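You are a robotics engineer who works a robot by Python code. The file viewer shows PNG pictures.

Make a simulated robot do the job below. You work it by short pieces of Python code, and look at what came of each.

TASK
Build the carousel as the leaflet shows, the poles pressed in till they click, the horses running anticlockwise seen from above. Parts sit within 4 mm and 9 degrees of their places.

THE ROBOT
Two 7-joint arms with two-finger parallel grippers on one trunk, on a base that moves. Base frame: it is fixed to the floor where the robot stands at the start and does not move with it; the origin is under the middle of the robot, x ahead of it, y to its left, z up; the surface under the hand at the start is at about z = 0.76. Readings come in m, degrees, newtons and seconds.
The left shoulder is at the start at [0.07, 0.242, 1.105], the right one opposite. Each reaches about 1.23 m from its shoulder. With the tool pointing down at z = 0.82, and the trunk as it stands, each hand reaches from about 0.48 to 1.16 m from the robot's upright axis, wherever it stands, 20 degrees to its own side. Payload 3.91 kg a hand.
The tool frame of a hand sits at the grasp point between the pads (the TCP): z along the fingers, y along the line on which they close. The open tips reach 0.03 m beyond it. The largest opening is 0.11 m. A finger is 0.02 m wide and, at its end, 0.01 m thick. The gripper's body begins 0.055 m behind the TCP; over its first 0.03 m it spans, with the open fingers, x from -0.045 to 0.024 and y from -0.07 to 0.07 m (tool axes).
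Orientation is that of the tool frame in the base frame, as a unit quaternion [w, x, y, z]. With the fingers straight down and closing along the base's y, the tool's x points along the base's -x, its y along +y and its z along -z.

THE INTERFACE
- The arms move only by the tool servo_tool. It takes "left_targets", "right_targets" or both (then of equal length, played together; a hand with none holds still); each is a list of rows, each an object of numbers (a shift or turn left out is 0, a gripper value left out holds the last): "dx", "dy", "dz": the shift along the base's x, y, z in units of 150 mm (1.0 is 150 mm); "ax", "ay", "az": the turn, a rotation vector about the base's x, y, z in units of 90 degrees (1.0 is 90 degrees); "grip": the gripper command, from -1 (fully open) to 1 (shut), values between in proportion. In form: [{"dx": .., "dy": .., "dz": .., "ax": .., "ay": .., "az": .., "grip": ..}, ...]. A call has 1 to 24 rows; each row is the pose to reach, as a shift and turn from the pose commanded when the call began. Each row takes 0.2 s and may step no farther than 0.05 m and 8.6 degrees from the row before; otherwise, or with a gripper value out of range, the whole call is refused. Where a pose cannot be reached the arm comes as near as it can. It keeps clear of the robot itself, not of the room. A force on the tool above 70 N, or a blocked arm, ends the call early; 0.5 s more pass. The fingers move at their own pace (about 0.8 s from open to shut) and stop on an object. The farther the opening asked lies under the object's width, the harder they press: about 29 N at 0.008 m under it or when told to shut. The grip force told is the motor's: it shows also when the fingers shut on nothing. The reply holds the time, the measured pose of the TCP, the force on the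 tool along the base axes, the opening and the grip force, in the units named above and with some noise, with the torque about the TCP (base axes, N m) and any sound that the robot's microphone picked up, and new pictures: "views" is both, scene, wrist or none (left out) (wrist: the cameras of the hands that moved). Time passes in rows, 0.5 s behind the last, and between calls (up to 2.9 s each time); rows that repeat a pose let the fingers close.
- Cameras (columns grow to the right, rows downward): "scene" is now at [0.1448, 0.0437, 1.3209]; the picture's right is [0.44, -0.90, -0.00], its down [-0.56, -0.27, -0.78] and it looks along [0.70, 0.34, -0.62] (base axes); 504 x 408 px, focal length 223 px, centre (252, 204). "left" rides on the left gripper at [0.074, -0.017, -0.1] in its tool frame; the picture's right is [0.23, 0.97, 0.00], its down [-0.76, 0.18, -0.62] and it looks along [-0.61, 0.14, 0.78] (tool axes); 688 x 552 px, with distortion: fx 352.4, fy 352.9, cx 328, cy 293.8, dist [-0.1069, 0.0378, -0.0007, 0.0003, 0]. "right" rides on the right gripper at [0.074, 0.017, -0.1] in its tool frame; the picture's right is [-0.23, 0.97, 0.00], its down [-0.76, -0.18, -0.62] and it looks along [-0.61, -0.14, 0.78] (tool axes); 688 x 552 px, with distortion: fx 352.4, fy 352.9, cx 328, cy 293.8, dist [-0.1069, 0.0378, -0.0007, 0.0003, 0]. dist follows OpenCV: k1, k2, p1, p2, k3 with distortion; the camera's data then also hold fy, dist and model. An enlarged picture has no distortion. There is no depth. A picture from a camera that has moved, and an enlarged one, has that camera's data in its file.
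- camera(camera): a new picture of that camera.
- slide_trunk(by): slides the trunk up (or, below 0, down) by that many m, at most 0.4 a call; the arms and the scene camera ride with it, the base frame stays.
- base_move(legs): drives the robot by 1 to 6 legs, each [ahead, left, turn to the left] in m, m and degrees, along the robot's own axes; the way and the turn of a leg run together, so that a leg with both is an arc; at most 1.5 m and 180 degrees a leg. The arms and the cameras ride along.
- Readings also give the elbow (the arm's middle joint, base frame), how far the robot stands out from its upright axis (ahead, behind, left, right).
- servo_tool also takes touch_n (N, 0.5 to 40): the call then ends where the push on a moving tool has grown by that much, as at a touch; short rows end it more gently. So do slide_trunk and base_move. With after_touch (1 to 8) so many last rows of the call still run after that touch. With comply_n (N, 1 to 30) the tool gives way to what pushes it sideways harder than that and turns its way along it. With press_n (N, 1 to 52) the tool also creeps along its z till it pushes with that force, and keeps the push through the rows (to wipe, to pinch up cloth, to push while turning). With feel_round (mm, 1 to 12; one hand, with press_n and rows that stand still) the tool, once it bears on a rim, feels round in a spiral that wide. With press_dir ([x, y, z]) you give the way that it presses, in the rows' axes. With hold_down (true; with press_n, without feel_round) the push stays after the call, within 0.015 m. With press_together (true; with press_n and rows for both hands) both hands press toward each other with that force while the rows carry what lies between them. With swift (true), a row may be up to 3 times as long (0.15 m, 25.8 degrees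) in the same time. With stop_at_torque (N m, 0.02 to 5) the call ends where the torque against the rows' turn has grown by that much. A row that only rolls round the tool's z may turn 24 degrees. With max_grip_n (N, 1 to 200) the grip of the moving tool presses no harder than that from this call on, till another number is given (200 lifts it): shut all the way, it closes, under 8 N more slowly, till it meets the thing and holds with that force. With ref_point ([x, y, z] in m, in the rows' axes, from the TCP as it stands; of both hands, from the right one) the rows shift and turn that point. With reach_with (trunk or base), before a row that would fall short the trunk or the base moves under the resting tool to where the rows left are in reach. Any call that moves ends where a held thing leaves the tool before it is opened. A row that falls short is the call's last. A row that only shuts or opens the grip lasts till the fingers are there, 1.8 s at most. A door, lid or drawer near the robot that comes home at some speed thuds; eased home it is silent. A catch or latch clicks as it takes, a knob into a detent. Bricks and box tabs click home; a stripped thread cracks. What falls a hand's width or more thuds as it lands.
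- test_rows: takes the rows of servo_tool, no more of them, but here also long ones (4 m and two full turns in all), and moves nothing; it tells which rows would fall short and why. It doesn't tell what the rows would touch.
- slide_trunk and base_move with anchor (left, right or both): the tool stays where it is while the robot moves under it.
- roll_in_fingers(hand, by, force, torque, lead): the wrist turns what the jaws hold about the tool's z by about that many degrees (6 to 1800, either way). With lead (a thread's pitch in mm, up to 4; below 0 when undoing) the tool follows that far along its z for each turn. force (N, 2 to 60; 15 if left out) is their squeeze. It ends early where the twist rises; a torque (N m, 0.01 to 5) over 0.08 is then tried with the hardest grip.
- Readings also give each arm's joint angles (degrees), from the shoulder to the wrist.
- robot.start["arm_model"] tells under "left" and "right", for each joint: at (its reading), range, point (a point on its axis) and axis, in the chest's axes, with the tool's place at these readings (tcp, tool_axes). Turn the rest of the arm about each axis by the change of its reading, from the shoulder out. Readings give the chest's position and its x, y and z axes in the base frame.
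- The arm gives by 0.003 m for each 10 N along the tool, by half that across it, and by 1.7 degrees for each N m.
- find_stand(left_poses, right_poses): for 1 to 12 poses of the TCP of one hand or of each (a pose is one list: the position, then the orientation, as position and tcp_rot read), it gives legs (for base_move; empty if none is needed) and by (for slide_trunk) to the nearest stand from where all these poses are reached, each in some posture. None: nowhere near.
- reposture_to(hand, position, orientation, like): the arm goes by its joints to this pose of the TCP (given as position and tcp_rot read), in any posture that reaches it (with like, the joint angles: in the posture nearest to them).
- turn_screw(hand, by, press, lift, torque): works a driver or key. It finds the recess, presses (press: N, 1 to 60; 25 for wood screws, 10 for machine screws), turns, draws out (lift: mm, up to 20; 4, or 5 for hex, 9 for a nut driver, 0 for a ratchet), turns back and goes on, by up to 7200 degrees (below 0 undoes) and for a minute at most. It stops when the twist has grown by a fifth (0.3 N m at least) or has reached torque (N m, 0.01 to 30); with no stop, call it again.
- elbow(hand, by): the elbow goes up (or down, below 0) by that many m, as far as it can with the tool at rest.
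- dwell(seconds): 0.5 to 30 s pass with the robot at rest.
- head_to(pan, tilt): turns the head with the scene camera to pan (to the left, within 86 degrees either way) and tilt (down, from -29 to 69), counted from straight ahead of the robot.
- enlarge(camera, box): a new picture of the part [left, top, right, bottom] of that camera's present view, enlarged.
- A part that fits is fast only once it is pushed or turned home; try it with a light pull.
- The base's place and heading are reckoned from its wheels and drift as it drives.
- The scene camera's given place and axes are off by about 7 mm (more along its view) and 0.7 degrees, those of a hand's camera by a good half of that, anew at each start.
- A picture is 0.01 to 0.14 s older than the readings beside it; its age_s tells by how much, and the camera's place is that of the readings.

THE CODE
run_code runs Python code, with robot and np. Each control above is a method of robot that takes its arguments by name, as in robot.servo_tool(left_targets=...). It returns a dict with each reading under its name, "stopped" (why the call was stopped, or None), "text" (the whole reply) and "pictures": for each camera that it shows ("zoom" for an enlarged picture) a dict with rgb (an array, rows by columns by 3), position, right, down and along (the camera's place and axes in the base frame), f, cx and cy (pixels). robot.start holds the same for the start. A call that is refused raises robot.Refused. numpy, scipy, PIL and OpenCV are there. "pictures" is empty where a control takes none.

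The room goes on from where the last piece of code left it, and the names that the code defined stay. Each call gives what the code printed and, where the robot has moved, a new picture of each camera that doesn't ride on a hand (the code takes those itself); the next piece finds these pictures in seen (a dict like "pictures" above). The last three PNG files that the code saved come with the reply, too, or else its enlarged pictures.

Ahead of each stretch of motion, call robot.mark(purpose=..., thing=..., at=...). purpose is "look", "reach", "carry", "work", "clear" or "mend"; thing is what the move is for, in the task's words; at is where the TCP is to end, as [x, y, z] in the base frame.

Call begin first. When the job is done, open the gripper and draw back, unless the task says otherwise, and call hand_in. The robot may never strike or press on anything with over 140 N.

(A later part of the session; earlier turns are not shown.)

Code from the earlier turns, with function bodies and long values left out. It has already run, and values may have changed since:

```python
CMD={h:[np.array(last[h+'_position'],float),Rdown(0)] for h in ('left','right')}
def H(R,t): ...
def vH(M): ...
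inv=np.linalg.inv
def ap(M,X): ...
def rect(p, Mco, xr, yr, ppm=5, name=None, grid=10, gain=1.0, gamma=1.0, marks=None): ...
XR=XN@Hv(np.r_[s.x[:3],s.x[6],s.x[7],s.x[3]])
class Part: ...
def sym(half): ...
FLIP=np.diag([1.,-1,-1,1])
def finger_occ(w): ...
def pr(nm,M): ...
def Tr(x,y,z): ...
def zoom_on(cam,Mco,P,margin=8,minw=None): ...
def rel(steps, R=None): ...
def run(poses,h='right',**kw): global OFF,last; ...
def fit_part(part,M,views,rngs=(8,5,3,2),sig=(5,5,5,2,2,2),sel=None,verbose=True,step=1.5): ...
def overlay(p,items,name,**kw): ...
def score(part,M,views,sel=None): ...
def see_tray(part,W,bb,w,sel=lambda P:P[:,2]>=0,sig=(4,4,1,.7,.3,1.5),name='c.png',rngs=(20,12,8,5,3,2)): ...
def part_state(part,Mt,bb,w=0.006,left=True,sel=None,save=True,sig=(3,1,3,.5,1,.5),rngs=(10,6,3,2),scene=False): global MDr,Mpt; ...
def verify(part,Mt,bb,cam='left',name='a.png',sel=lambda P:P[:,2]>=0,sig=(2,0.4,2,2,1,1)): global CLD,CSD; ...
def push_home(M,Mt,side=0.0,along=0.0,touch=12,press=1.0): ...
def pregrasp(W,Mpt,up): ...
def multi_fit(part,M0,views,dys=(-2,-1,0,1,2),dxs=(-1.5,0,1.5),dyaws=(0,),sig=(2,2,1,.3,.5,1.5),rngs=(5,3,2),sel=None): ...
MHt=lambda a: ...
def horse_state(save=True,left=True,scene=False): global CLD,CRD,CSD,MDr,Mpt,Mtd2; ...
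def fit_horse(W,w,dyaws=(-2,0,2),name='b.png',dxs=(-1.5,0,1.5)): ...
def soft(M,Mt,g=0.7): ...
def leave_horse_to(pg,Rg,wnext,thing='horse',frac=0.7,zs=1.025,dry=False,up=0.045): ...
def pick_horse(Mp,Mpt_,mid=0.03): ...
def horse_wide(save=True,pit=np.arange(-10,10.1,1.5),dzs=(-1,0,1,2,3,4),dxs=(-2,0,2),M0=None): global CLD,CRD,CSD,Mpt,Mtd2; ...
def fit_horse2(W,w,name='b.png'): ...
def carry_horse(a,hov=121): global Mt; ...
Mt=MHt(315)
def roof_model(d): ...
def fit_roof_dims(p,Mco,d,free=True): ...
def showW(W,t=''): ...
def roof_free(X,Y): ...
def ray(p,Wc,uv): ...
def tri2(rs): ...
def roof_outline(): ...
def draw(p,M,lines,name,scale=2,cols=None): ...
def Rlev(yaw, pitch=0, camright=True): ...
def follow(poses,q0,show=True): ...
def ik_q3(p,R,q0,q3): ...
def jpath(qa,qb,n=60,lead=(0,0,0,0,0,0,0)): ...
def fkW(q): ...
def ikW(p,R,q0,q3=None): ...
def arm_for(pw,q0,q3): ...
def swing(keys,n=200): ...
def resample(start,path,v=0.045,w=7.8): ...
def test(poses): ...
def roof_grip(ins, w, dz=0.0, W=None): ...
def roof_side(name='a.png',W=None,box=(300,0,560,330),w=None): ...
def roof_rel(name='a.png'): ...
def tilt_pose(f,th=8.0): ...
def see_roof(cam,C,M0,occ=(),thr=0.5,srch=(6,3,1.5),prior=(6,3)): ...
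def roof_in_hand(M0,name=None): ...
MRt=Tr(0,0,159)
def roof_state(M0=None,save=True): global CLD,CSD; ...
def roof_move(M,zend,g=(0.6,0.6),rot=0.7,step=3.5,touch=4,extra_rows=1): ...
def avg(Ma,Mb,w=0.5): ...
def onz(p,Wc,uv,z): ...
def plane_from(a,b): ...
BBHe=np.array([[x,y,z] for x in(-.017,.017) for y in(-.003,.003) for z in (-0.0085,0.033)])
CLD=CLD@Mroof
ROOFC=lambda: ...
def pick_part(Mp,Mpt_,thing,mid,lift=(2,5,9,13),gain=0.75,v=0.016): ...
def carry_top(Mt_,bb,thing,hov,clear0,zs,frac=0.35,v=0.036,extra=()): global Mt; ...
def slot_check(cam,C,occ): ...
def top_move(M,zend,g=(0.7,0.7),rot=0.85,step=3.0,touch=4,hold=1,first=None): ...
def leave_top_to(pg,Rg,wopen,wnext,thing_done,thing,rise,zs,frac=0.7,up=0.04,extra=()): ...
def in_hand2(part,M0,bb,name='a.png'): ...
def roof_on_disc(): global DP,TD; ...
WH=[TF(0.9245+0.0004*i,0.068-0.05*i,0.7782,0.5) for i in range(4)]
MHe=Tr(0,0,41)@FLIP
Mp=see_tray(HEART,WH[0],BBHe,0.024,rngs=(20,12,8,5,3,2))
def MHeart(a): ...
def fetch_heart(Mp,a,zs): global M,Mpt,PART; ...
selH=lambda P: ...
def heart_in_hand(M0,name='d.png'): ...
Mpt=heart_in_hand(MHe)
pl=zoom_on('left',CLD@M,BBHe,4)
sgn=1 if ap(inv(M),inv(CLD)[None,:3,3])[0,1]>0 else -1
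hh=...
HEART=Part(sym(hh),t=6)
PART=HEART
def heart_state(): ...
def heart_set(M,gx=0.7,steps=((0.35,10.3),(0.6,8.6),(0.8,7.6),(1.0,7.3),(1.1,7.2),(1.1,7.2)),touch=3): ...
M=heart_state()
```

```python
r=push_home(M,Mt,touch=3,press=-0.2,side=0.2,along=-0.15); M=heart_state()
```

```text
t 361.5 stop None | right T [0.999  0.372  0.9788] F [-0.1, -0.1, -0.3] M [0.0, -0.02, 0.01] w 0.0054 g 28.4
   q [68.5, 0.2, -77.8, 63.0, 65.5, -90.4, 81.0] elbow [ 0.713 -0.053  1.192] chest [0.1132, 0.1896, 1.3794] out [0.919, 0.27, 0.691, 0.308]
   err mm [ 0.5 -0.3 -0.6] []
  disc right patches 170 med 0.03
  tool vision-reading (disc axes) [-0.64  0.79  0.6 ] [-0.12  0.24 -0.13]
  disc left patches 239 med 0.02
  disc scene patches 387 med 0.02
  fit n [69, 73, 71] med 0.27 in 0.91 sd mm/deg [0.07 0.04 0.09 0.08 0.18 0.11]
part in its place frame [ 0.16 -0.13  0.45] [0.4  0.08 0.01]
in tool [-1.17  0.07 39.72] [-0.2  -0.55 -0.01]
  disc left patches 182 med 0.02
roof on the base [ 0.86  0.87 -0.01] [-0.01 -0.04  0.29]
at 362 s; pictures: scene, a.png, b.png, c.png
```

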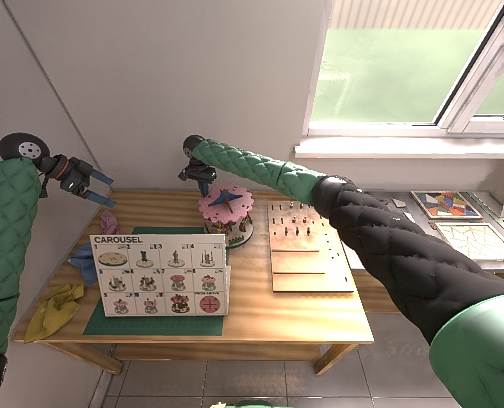

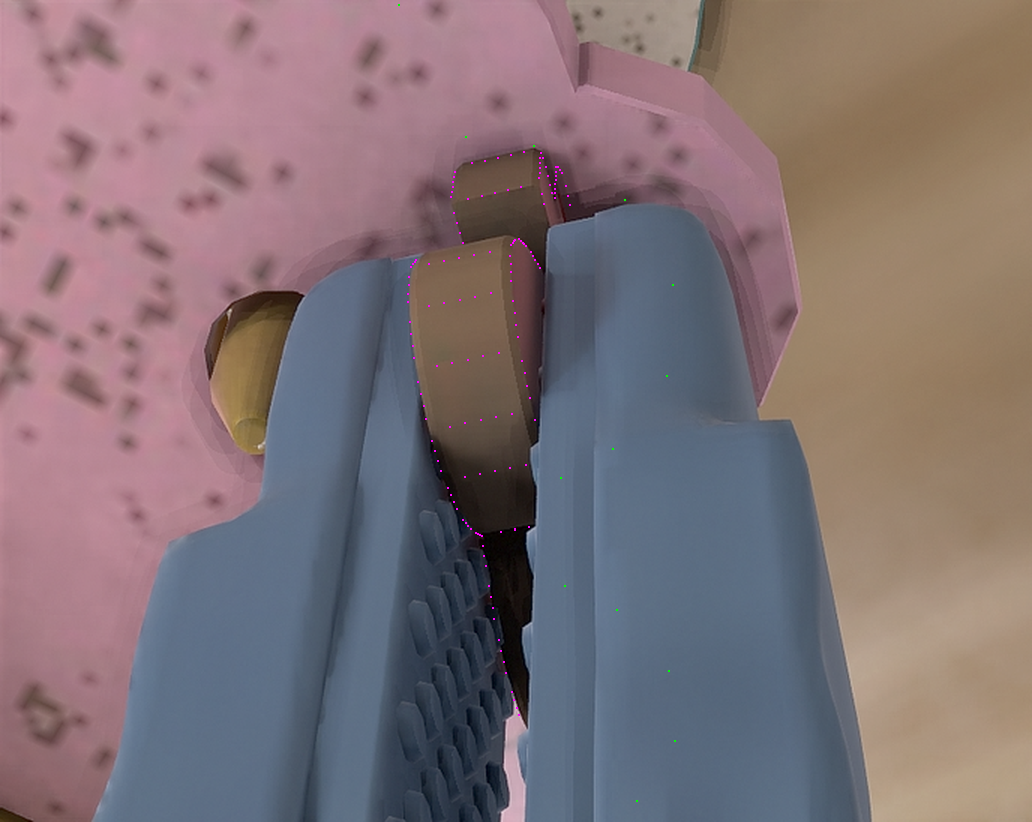

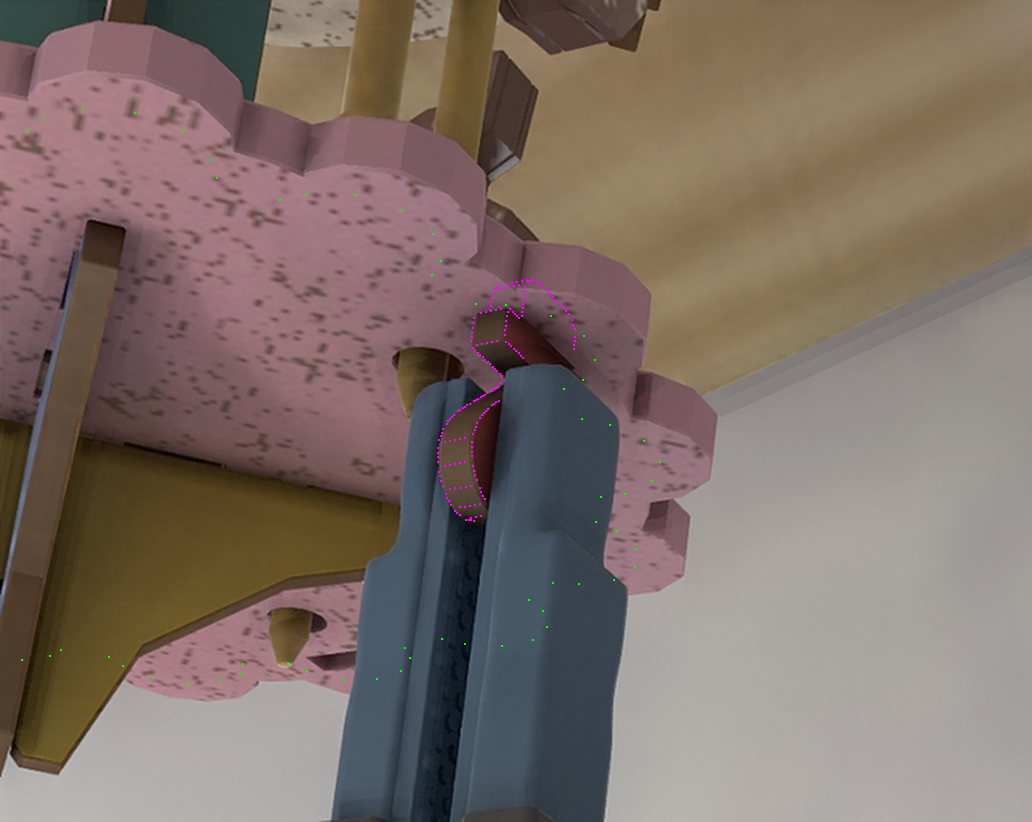

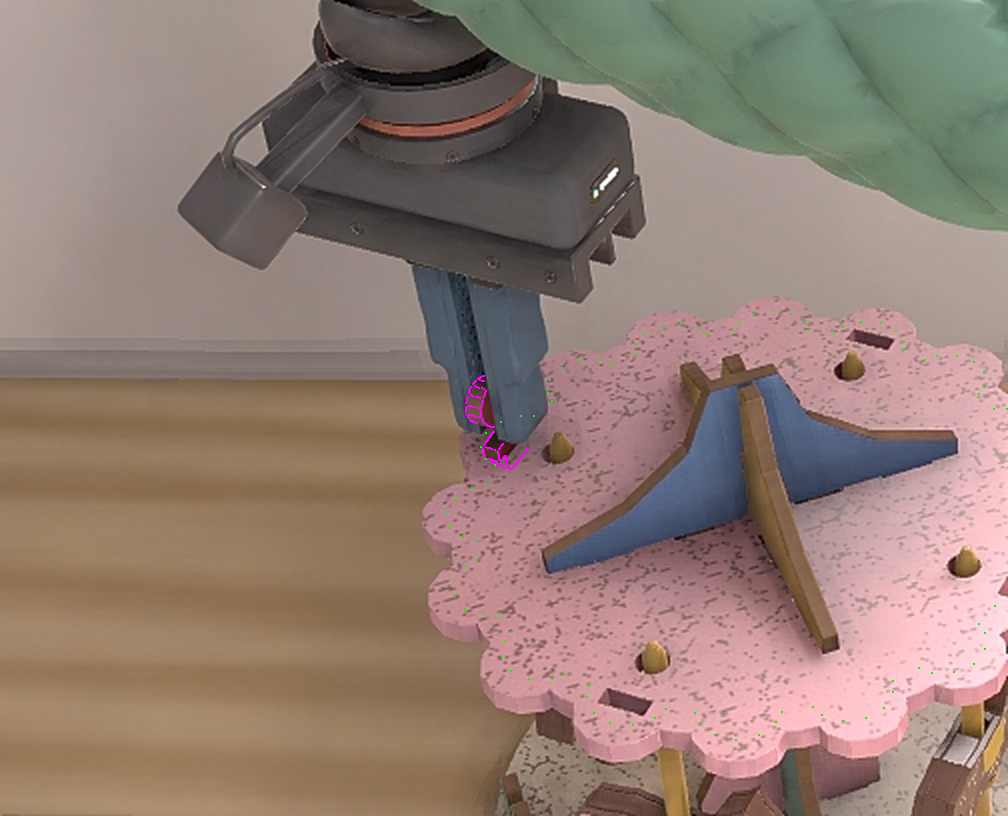

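```python
def next_heart(i,zs):
    global Mp
    Mprev=Mt.copy(); pg,Rg=pregrasp(WH[i],MHe,0.036)
    leave_top_to(pg,Rg,0.015,0.024,'heart','heart',0.036,zs,frac=0.8,up=0.10)
    Mv=verify(HEART,Mprev,BBHe,'left',sig=(1,0.4,1,4,1,2),sel=selH,name='e.png')
    Mp=see_tray(HEART,WH[i],BBHe,0.024,rngs=(20,12,8,5,3,2),sel=selH); return Mp
def fetch_heart(Mp,a,zs):
    global Mpt,PART,M
    Mpt=MHe.copy(); r=pick_part(Mp,Mpt,'heart',0.028,v=0.014); Mpt=heart_in_hand(Mpt)
    D=vH(inv(MHe)@Mpt)
    if r['stopped'] is None and abs(D[2])<0.003 and abs(np.degrees(D[4]))<3:
        carry_top(MHeart(a),BBHe,'heart',13,0.12,zs,frac=0.3,v=0.038)
        M=heart_state()
Mp=next_heart(1,1.062)
D=vH(inv(Tr(0,0,77)@FLIP)@Mp); assert np.abs(D[:3]).max()<0.004
```

```text
clearance mm (row): {'finger': (np.float64(28.2), 3), 'body': (np.float64(92.0), 13), 'back': (np.float64(122.1), 14), 'flange': (np.float64(114.9), 14), 'wrist': (np.float64(136.2), 14), 'cam': (np.float64(132.2), 14)}
15 rows: every row is in reach
opened 0.0155 [0.2, 0.2, 0.1] None []
t 366.7 stop None | right T [0.9242 0.0164 0.8551] F [0.3, 0.4, -0.5] M [-0.01, -0.02, -0.02] w 0.0235 g 0.0
   q [58.1, 35.0, -79.9, 90.0, 63.7, -81.1, 54.4] elbow [ 0.605 -0.365  1.142] chest [0.1122, 0.1855, 1.381] out [0.848, 0.27, 0.688, 0.611]
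   err mm [-0.3 -1.7 -0.1] deg [-0.13  0.1  -0.1 ]
   >> ["right joints allow a turn about the tool's z of: [170.0, -230.0]"]
  disc left patches 259 med 0.02
  fit n [154] med 0.34 in 0.95 sd mm/deg [0.27 0.16 0.17 0.24 0.25 0.25]
placed [-0.25 -0.07  0.15] [ 0.06  0.18 -0.36]
  fit n [131] med 0.18 in 0.91 sd mm/deg [0.12 0.04 0.25 0.08 0.14 0.09]
in tool [-0.37  0.59 76.94] [-0.2  -0.1  -0.15]
in table [924.4   16.86 778.16] [0.09 0.03 0.56]
at 367 s; pictures: scene, e.png, c.png
```

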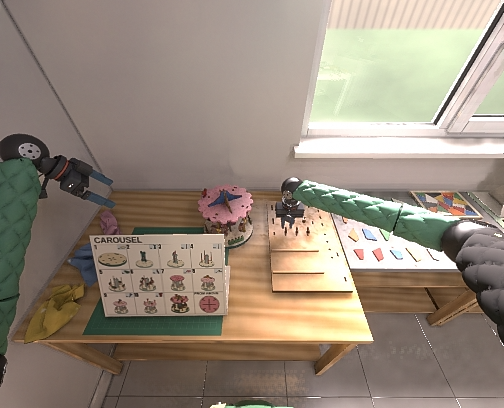

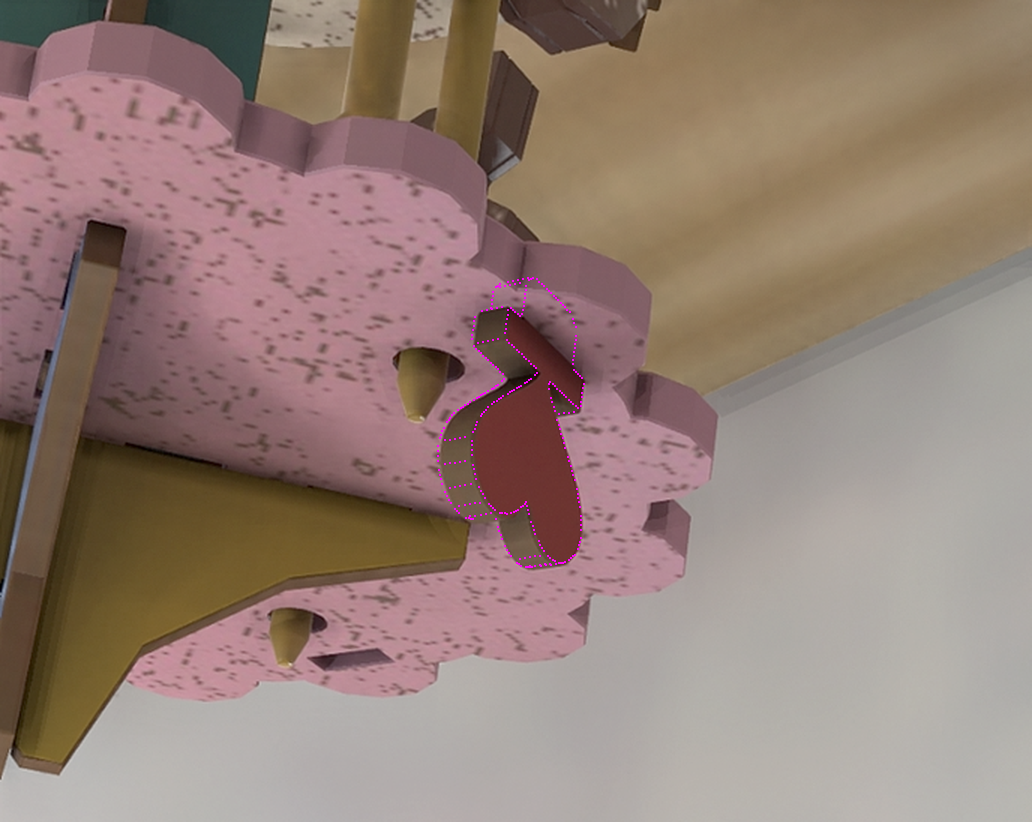

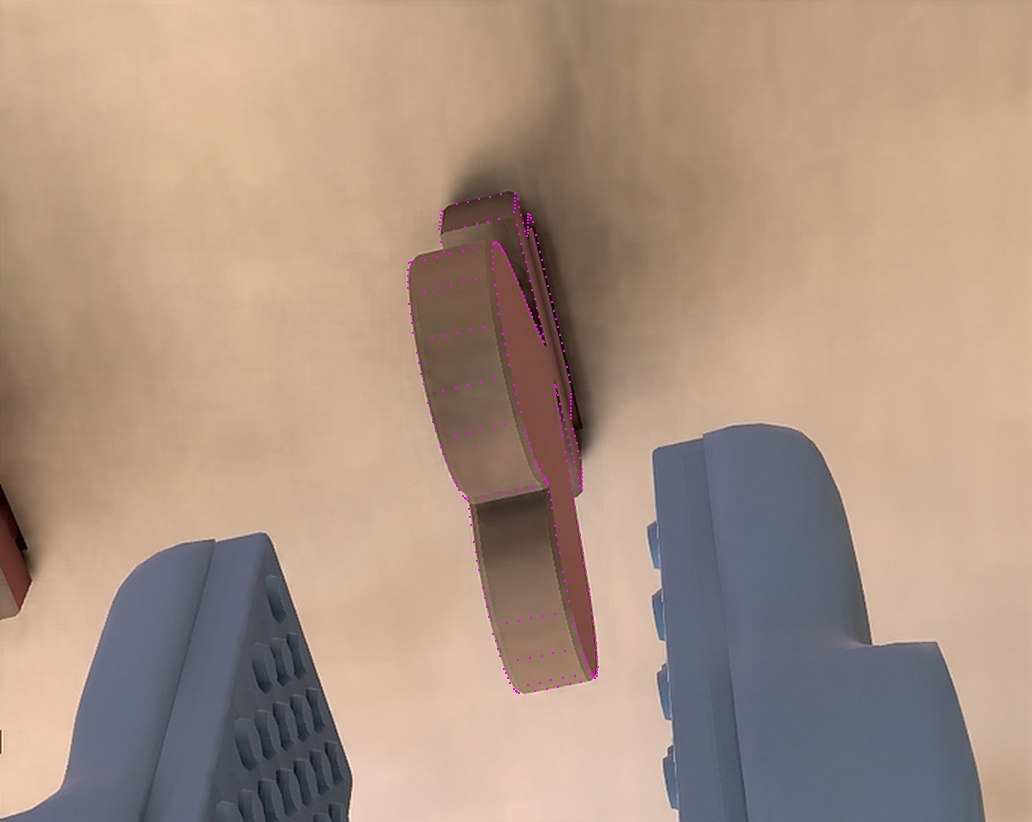

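```python
fetch_heart(Mp,135,1.045)
```

```text
t 369.2 stop None | right T [0.9251 0.0182 0.8198] F [0.3, -2.9, 0.6] M [-0.11, -0.03, 0.01] w 0.0055 g 28.9
   q [56.3, 33.8, -80.3, 87.2, 62.2, -79.2, 53.4] elbow [ 0.603 -0.355  1.126] chest [0.1122, 0.1855, 1.381] out [0.849, 0.27, 0.688, 0.601]
   err mm [0.2 0.6 0.6] ["right joints allow a turn about the tool's z of: [170.0, -230.0]"]
t 370.5 stop None | right T [0.9238 0.0193 0.8319] F [-0.7, -0.4, 0.2] M [-0.02, -0.01, -0.02] w 0.0055 g 29.1
   q [56.7, 34.2, -79.8, 88.2, 62.6, -80.0, 53.7] elbow [ 0.6  -0.36  1.13] chest [0.1122, 0.1855, 1.381] out [0.849, 0.27, 0.688, 0.605]
   err mm [-1.3  1.4 -0.3] []
in tool (score 0.44) [ 0.   -0.05 41.95] [-0.06 -0.05  0.03]
  clearance mm (row): {'finger': (np.float64(15.9), 19), 'body': (np.float64(59.0), 19), 'back': (np.float64(91.7), 19), 'flange': (np.float64(112.9), 0), 'wrist': (np.float64(126.3), 0), 'cam': (np.float64(106.3), 19), 'held': (np.float64(41.4), 13)}
15 rows: every row is in reach
t 375.1 stop None | right T [0.8758 0.3176 0.9934] F [0.6, -0.2, 0.3] M [0.0, 0.02, 0.01] w 0.0055 g 29.2
   q [70.4, 12.4, -85.5, 89.5, 70.3, -89.6, 7.0] elbow [ 0.715 -0.166  1.203] chest [0.1122, 0.1879, 1.3797] out [0.799, 0.27, 0.69, 0.393]
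   err mm [ 0.9  3.1 -0.4] deg [0.   0.05 0.16]
   >> ["right joints allow a turn about the tool's z of: [180.0, -180.0]"]
  disc right patches 211 med 0.03
  tool vision-reading (disc axes) [-0.48 -0.45  0.32] [-0.11 -0.22 -0.18]
  disc left patches 192 med 0.02
  disc scene patches 231 med 0.02
  fit n [76, 73, 71] med 0.35 in 0.93 sd mm/deg [0.06 0.04 0.06 0.08 0.15 0.09]
part in its place frame [-2.47  0.45 13.26] [ 0.13 -0.01  0.04]
in tool [ 0.11  0.03 41.65] [-0.12  0.03 -0.04]
  disc left patches 181 med 0.02
roof on the base [ 0.89  0.79 -0.06] [-0.02 -0.03  0.29]
at 375 s; pictures: scene, a.png, b.png, c.png
```

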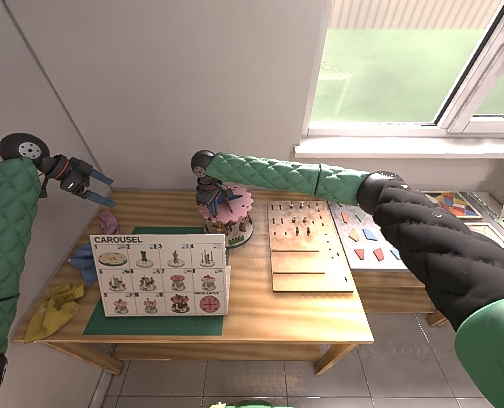

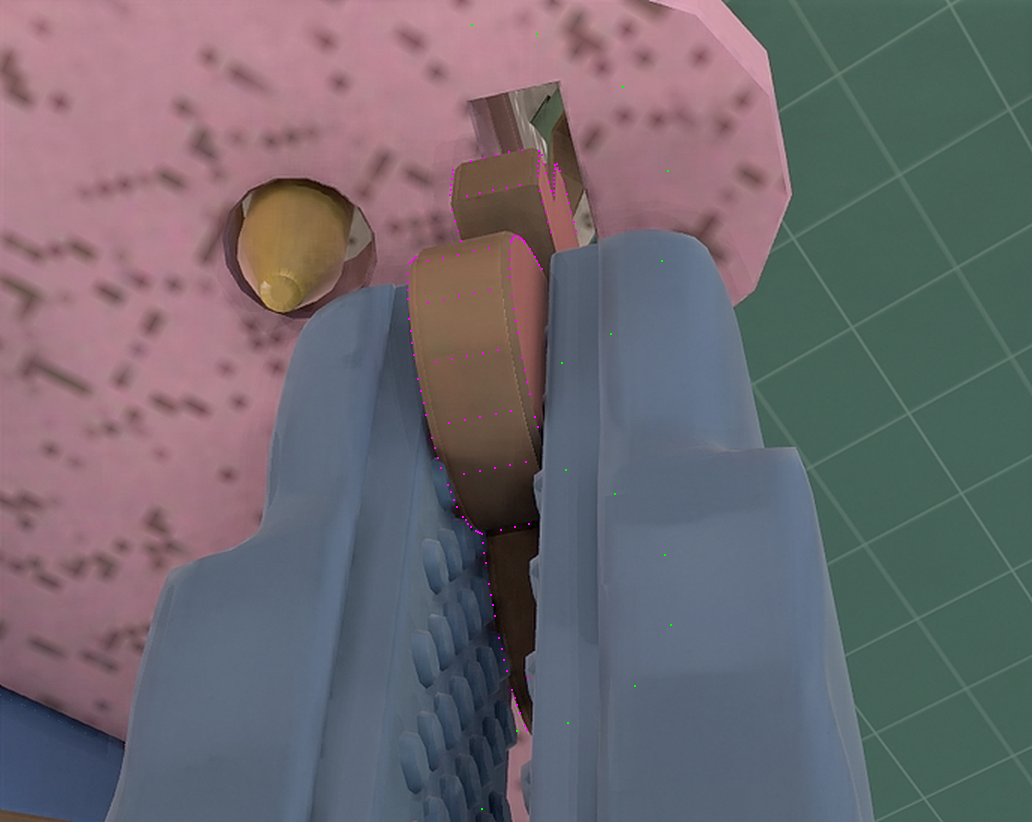

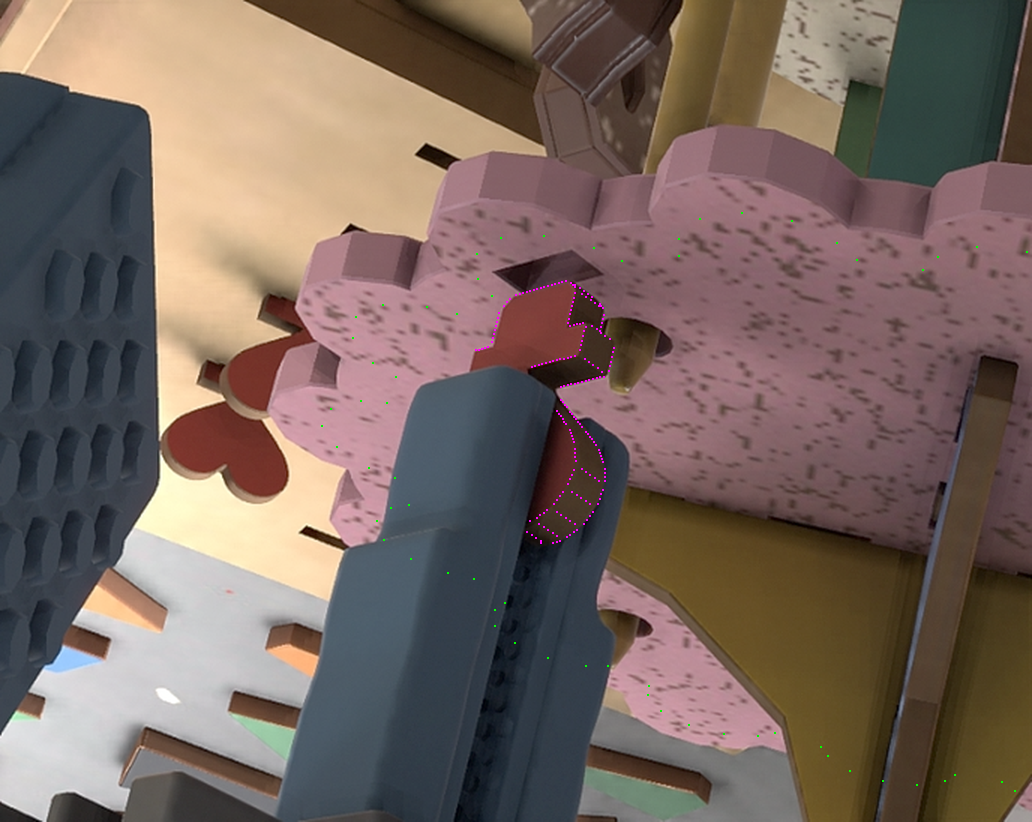

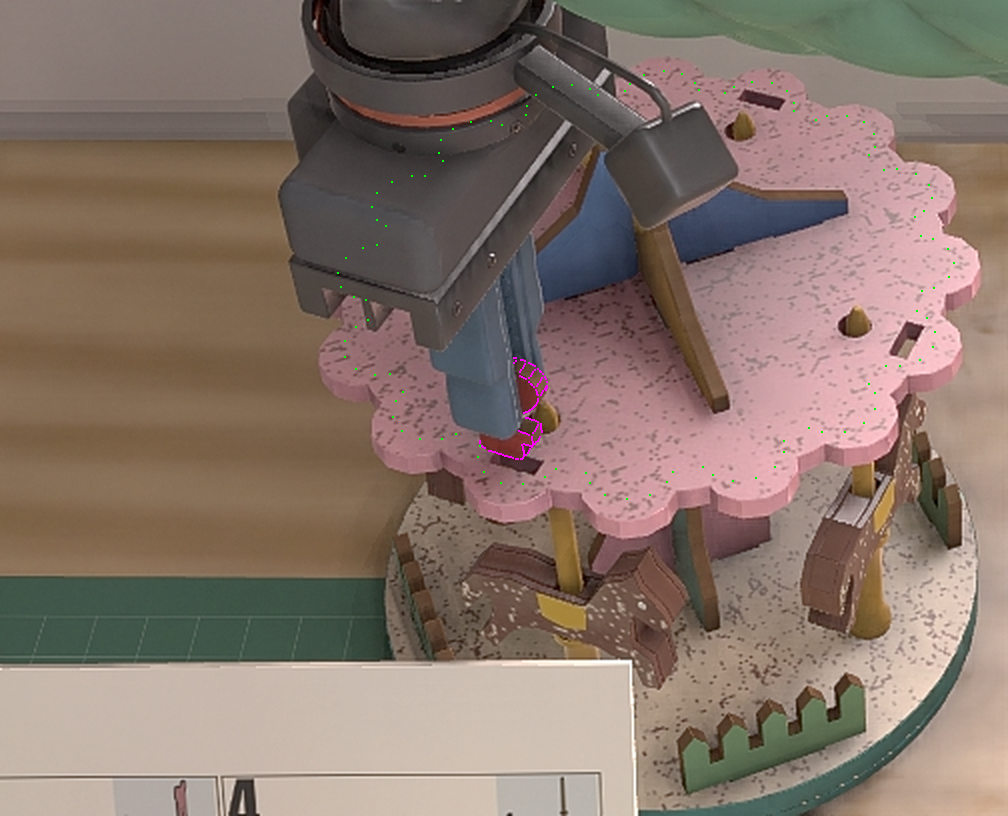

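```python
robot.mark(purpose='work',thing='heart',at=(CMD['right'][0]-[0,0,0.0132]).tolist())
r=heart_set(M,gx=0.62); M=heart_state()
```

```text
t 376.4 stop None | right T [0.8743 0.3135 0.9866] F [-0.6, 0.7, -0.7] M [-0.01, -0.02, 0.02] w 0.0055 g 28.7
   q [70.0, 12.6, -85.7, 89.6, 70.0, -89.4, 7.0] elbow [ 0.713 -0.168  1.201] chest [0.1122, 0.1878, 1.3796] out [0.798, 0.27, 0.69, 0.395]
   err mm [ 0.7 -1.  -1. ] []
  disc right patches 187 med 0.03
  tool vision-reading (disc axes) [0.35 1.09 0.64] [-0.11 -0.18 -0.01]
  disc left patches 191 med 0.02
  disc scene patches 228 med 0.02
  fit n [72, 76, 70] med 0.31 in 0.91 sd mm/deg [0.06 0.04 0.06 0.08 0.16 0.1 ]
part in its place frame [0.38 0.   6.98] [ 0.07 -0.01  0.1 ]
in tool [ 0.11  0.04 41.66] [-0.15  0.01 -0.05]
  disc left patches 181 med 0.02
roof on the base [ 0.89  0.83 -0.03] [-0.02 -0.03  0.22]
at 376 s; pictures: scene, a.png, b.png, c.png
```

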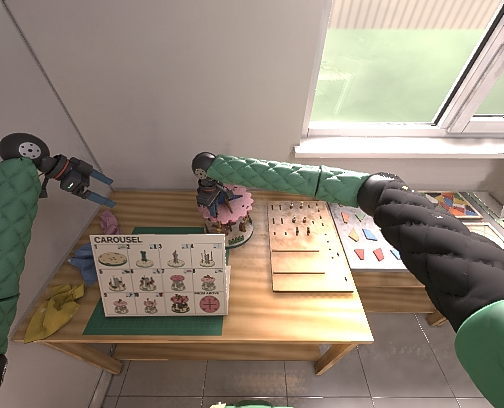

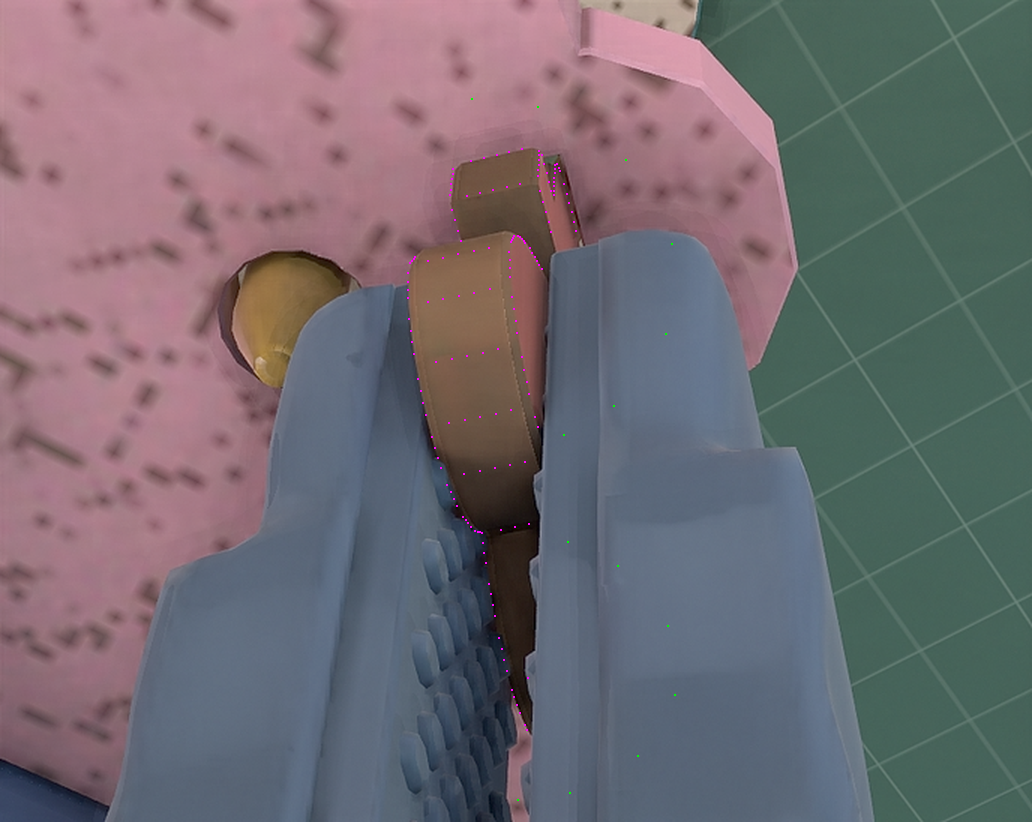

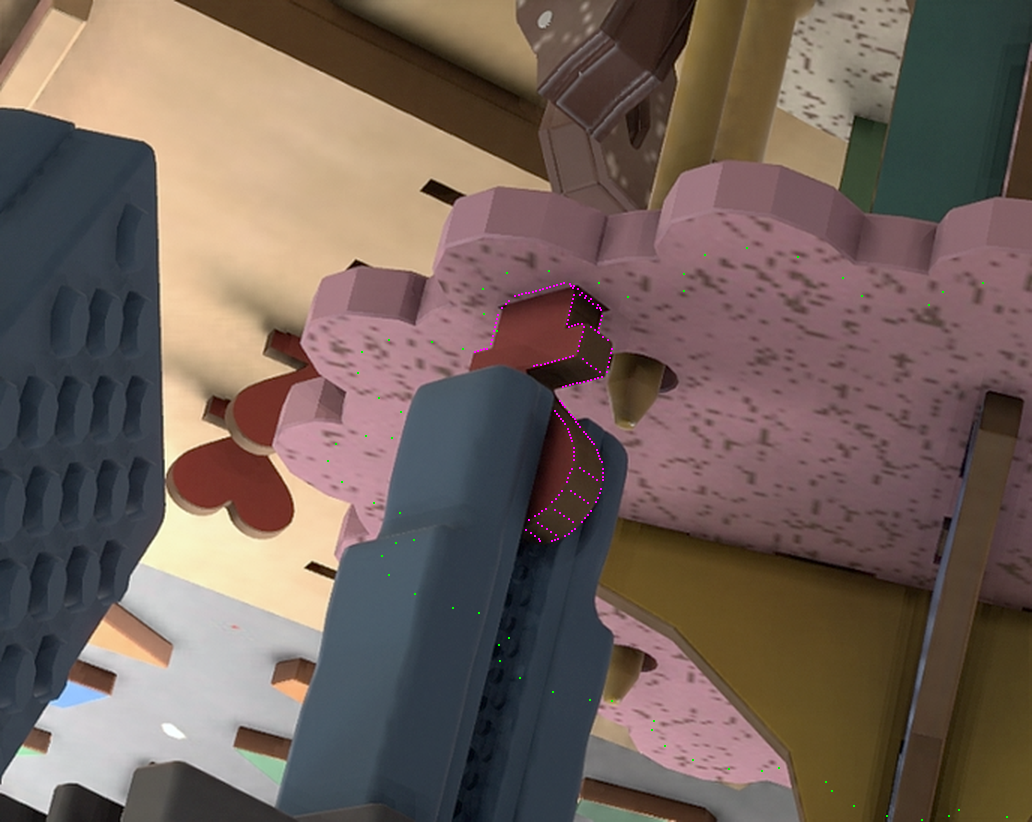

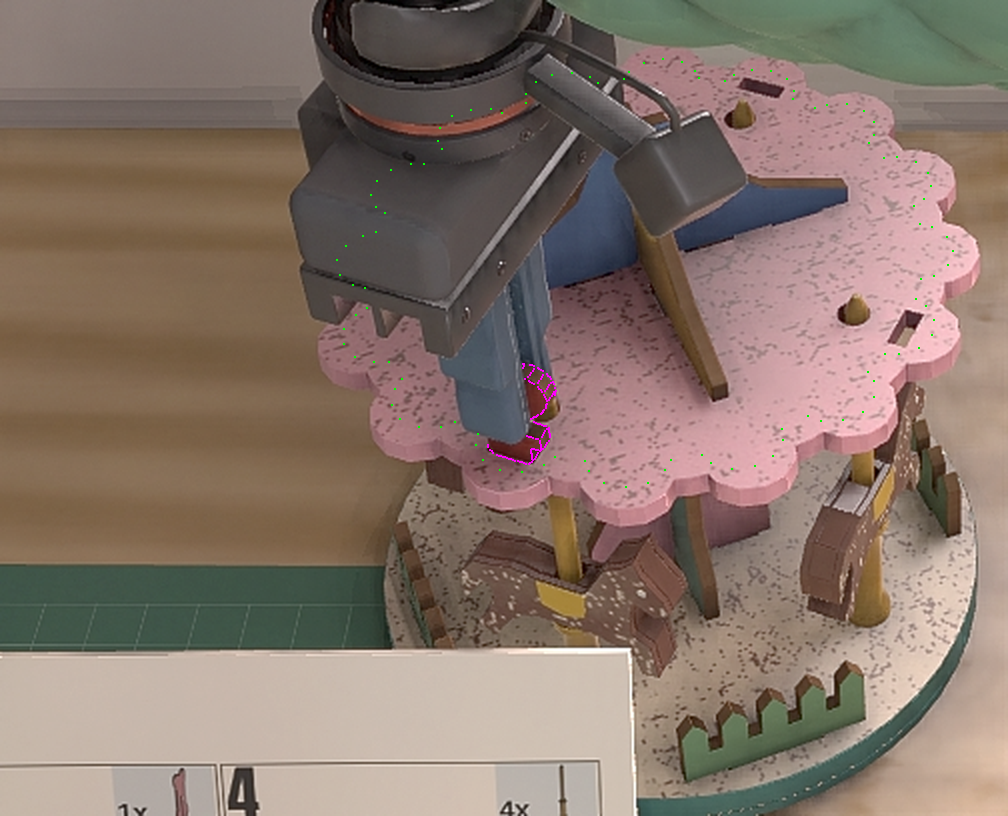

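```python
def finish_heart(M):
    D=inv(Mt)@M; r=push_home(M,Mt,touch=3,press=-0.1,side=-0.6*D[1,3]*1000,along=-0.6*D[0,3]*1000)
    M=part_state(HEART,Mt,BBHe,scene=True,sig=(2,0.3,2,.3,1,.3),sel=lambda P:selH(P)); Mr=roof_on_disc()
    ok=abs((inv(Mt)@M)[2,3])<0.0013 and np.degrees(np.linalg.norm(vH(inv(MRt)@Mr)[3:5]))<1.0; print('ok',ok); return M,ok
M,ok=finish_heart(M)
if ok:
    Mp=next_heart(2,1.03)
```

```text
t 377.6 stop None | right T [0.8736 0.3137 0.9808] F [1.2, -0.6, 0.2] M [0.03, -0.01, 0.02] w 0.0055 g 28.6
   q [69.6, 12.5, -85.9, 89.4, 69.6, -89.0, 6.9] elbow [ 0.713 -0.166  1.198] chest [0.1122, 0.1878, 1.3797] out [0.797, 0.27, 0.69, 0.394]
   err mm [-0.1 -1.1  0.1] []
  disc right patches 179 med 0.03
  tool vision-reading (disc axes) [ 0.48  0.49 -0.54] [-0.07 -0.13 -0.09]
  disc left patches 192 med 0.02
  disc scene patches 237 med 0.02
  fit n [74, 76, 67] med 0.33 in 0.92 sd mm/deg [0.06 0.04 0.06 0.08 0.15 0.09]
part in its place frame [ 0.44 -0.35  0.36] [ 0.   -0.09  0.01]
in tool [ 0.14  0.05 41.6 ] [-0.15  0.07 -0.05]
  disc left patches 182 med 0.02
roof on the base [ 0.64  0.96 -0.02] [-0.07 -0.1   0.3 ]
ok True
  clearance mm (row): {'finger': (np.float64(27.4), 0), 'body': (np.float64(86.1), 0), 'back': (np.float64(102.5), 1), 'flange': (np.float64(141.5), 1), 'wrist': (np.float64(178.6), 15), 'cam': (np.float64(130.2), 0)}
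16 rows: every row is in reach
opened 0.0155 [-0.2, -0.1, 0.9] None []
t 382.9 stop None | right T [ 0.9245 -0.0317  0.8556] F [0.9, 0.6, -0.4] M [-0.02, -0.02, -0.01] w 0.0234 g 0.0
   q [57.9, 39.0, -79.4, 90.9, 64.8, -80.4, 51.1] elbow [ 0.59  -0.397  1.152] chest [0.1122, 0.1845, 1.3812] out [0.849, 0.27, 0.688, 0.643]
   err mm [-0.8  0.1  0.4] deg [-0.25  0.2   0.36]
   >> ["right joints allow a turn about the tool's z of: [170.0, -220.0]"]
  disc left patches 218 med 0.02
  fit n [158] med 0.33 in 0.91 sd mm/deg [0.24 0.17 0.16 0.22 0.23 0.24]
placed [ 0.57 -0.13  0.07] [-0.06 -0.13  0.28]
  fit n [135] med 0.23 in 0.91 sd mm/deg [0.12 0.04 0.26 0.08 0.13 0.09]
in tool [-1.1   0.64 77.44] [-0.28 -0.24  0.2 ]
in table [925.27 -31.33 778.15] [0.08 0.01 0.65]
at 383 s; pictures: scene, b.png, e.png, c.png
```

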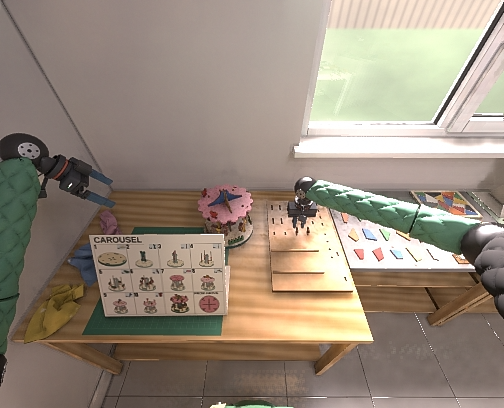

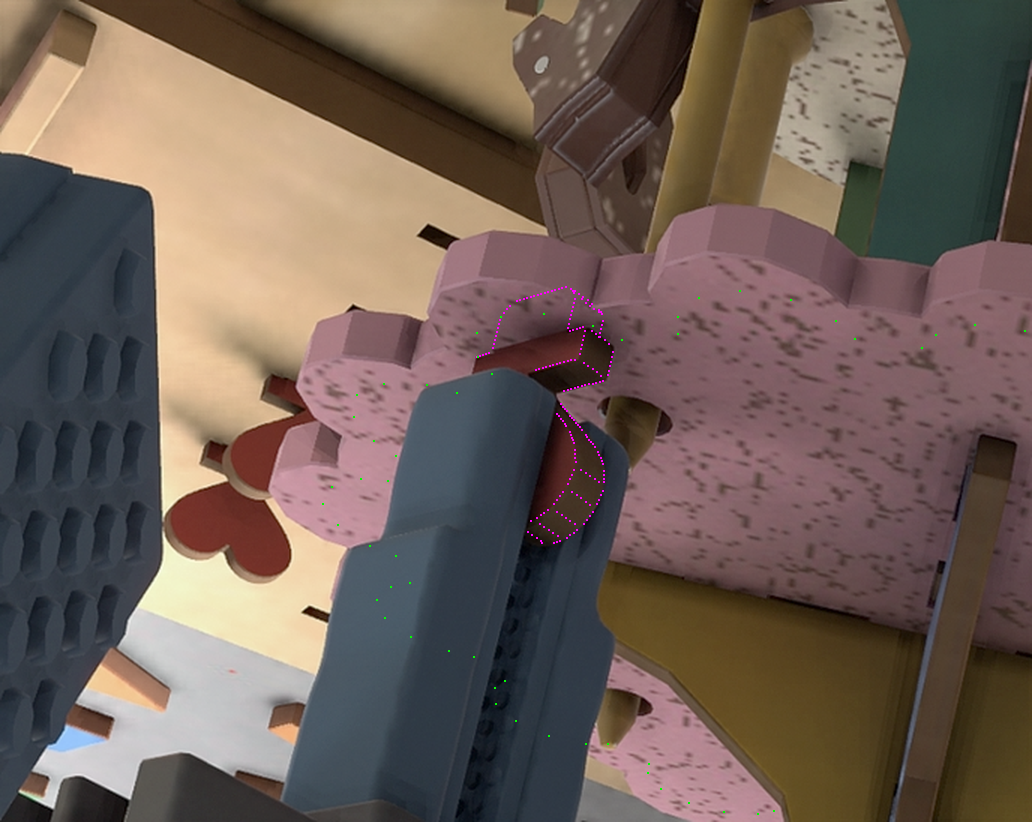

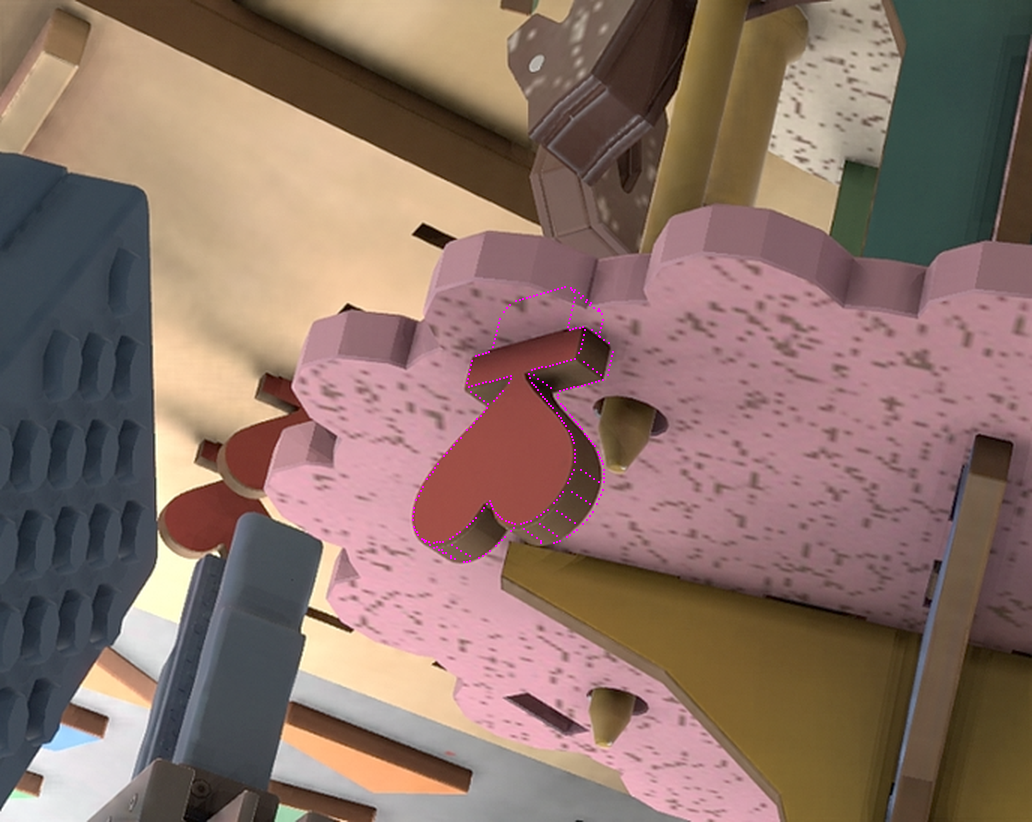

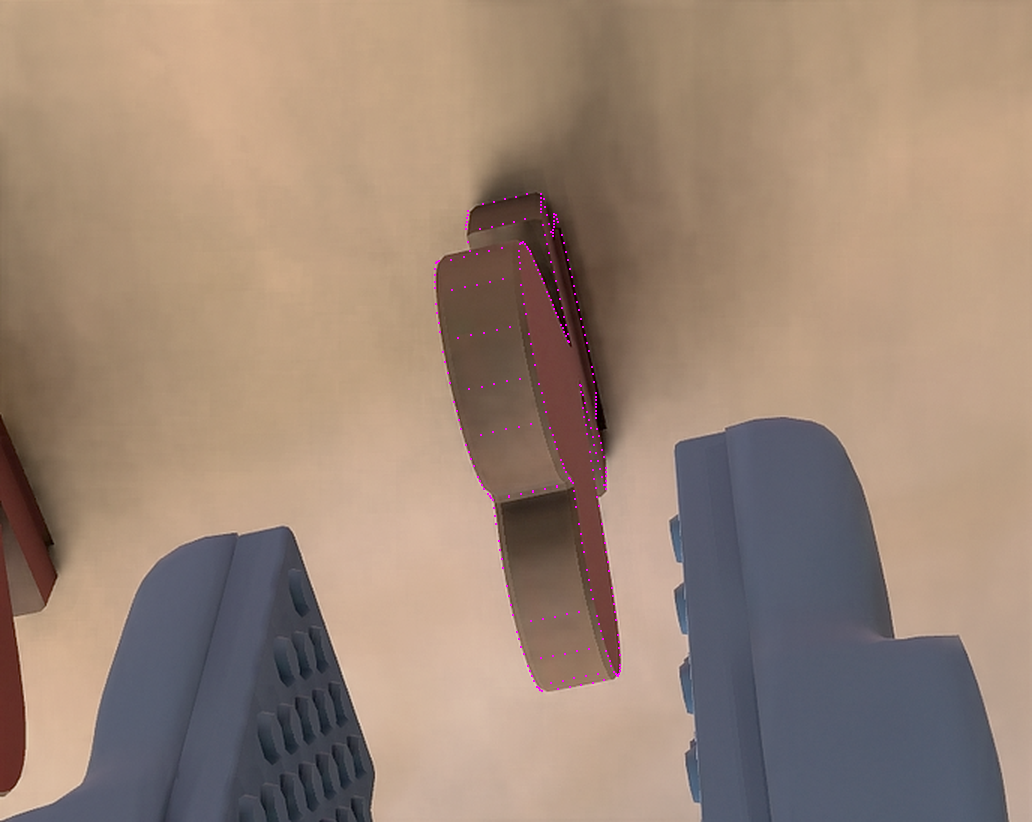

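```python
fetch_heart(Mp,315,1.035)
```

```text
t 384.8 stop None | right T [ 0.9258 -0.0321  0.8193] F [-0.2, -0.7, 0.2] M [0.04, -0.01, 0.02] w 0.0054 g 29.0
   q [55.9, 37.8, -79.7, 88.2, 62.9, -78.0, 50.7] elbow [ 0.585 -0.389  1.132] chest [0.1121, 0.1844, 1.3812] out [0.849, 0.27, 0.688, 0.634]
   err mm [ 0.2 -0.7  0.3] ["right joints allow a turn about the tool's z of: [170.0, -220.0]"]
t 386.0 stop None | right T [ 0.9248 -0.0322  0.8315] F [-0.2, -1.5, -0.4] M [0.04, -0.01, -0.01] w 0.0054 g 29.1
   q [56.3, 38.2, -79.3, 89.2, 63.2, -78.9, 51.0] elbow [ 0.583 -0.393  1.14 ] chest [0.112, 0.1844, 1.3812] out [0.848, 0.27, 0.688, 0.637]
   err mm [-0.7 -1.  -0.5] []
in tool (score 0.44) [-0.68 -0.03 40.3 ] [-0.05 -0.08  0.04]
  clearance mm (row): {'finger': (np.float64(14.4), 18), 'body': (np.float64(57.4), 18), 'back': (np.float64(90.1), 18), 'flange': (np.float64(111.8), 18), 'wrist': (np.float64(155.0), 18), 'cam': (np.float64(115.2), 18), 'held': (np.float64(38.9), 14)}
15 rows: every row is in reach
t 391.0 stop None | right T [1.0543 0.245  0.9912] F [0.9, 0.2, 0.5] M [-0.04, 0.0, -0.05] w 0.0054 g 28.8
   q [73.0, 10.0, -82.6, 65.0, 72.1, -86.4, -15.0] elbow [ 0.726 -0.141  1.227] chest [0.1137, 0.1887, 1.3816] out [0.979, 0.27, 0.69, 0.385]
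   err mm [-1.2 -1.5 -0.7] deg [-0.16 -0.44 -0.01]
   >> ["right joints allow a turn about the tool's z of: [220.0, -150.0]"]
  disc right patches 188 med 0.04
  tool vision-reading (disc axes) [ 1.18 -0.37 -0.5 ] [-0.12 -0.12 -0.04]
  disc left patches 218 med 0.02
  disc scene patches 375 med 0.02
  fit n [67, 76, 64] med 0.28 in 0.88 sd mm/deg [0.07 0.04 0.06 0.08 0.17 0.11]
part in its place frame [ 1.14  0.52 11.73] [ 0.57 -0.14 -0.03]
in tool [-0.72 -0.02 40.32] [-0.1  -0.04  0.01]
  disc left patches 182 med 0.02
roof on the base [ 0.8   0.87 -0.03] [-0.01 -0.03  0.28]
at 391 s; pictures: scene, a.png, b.png, c.png
```

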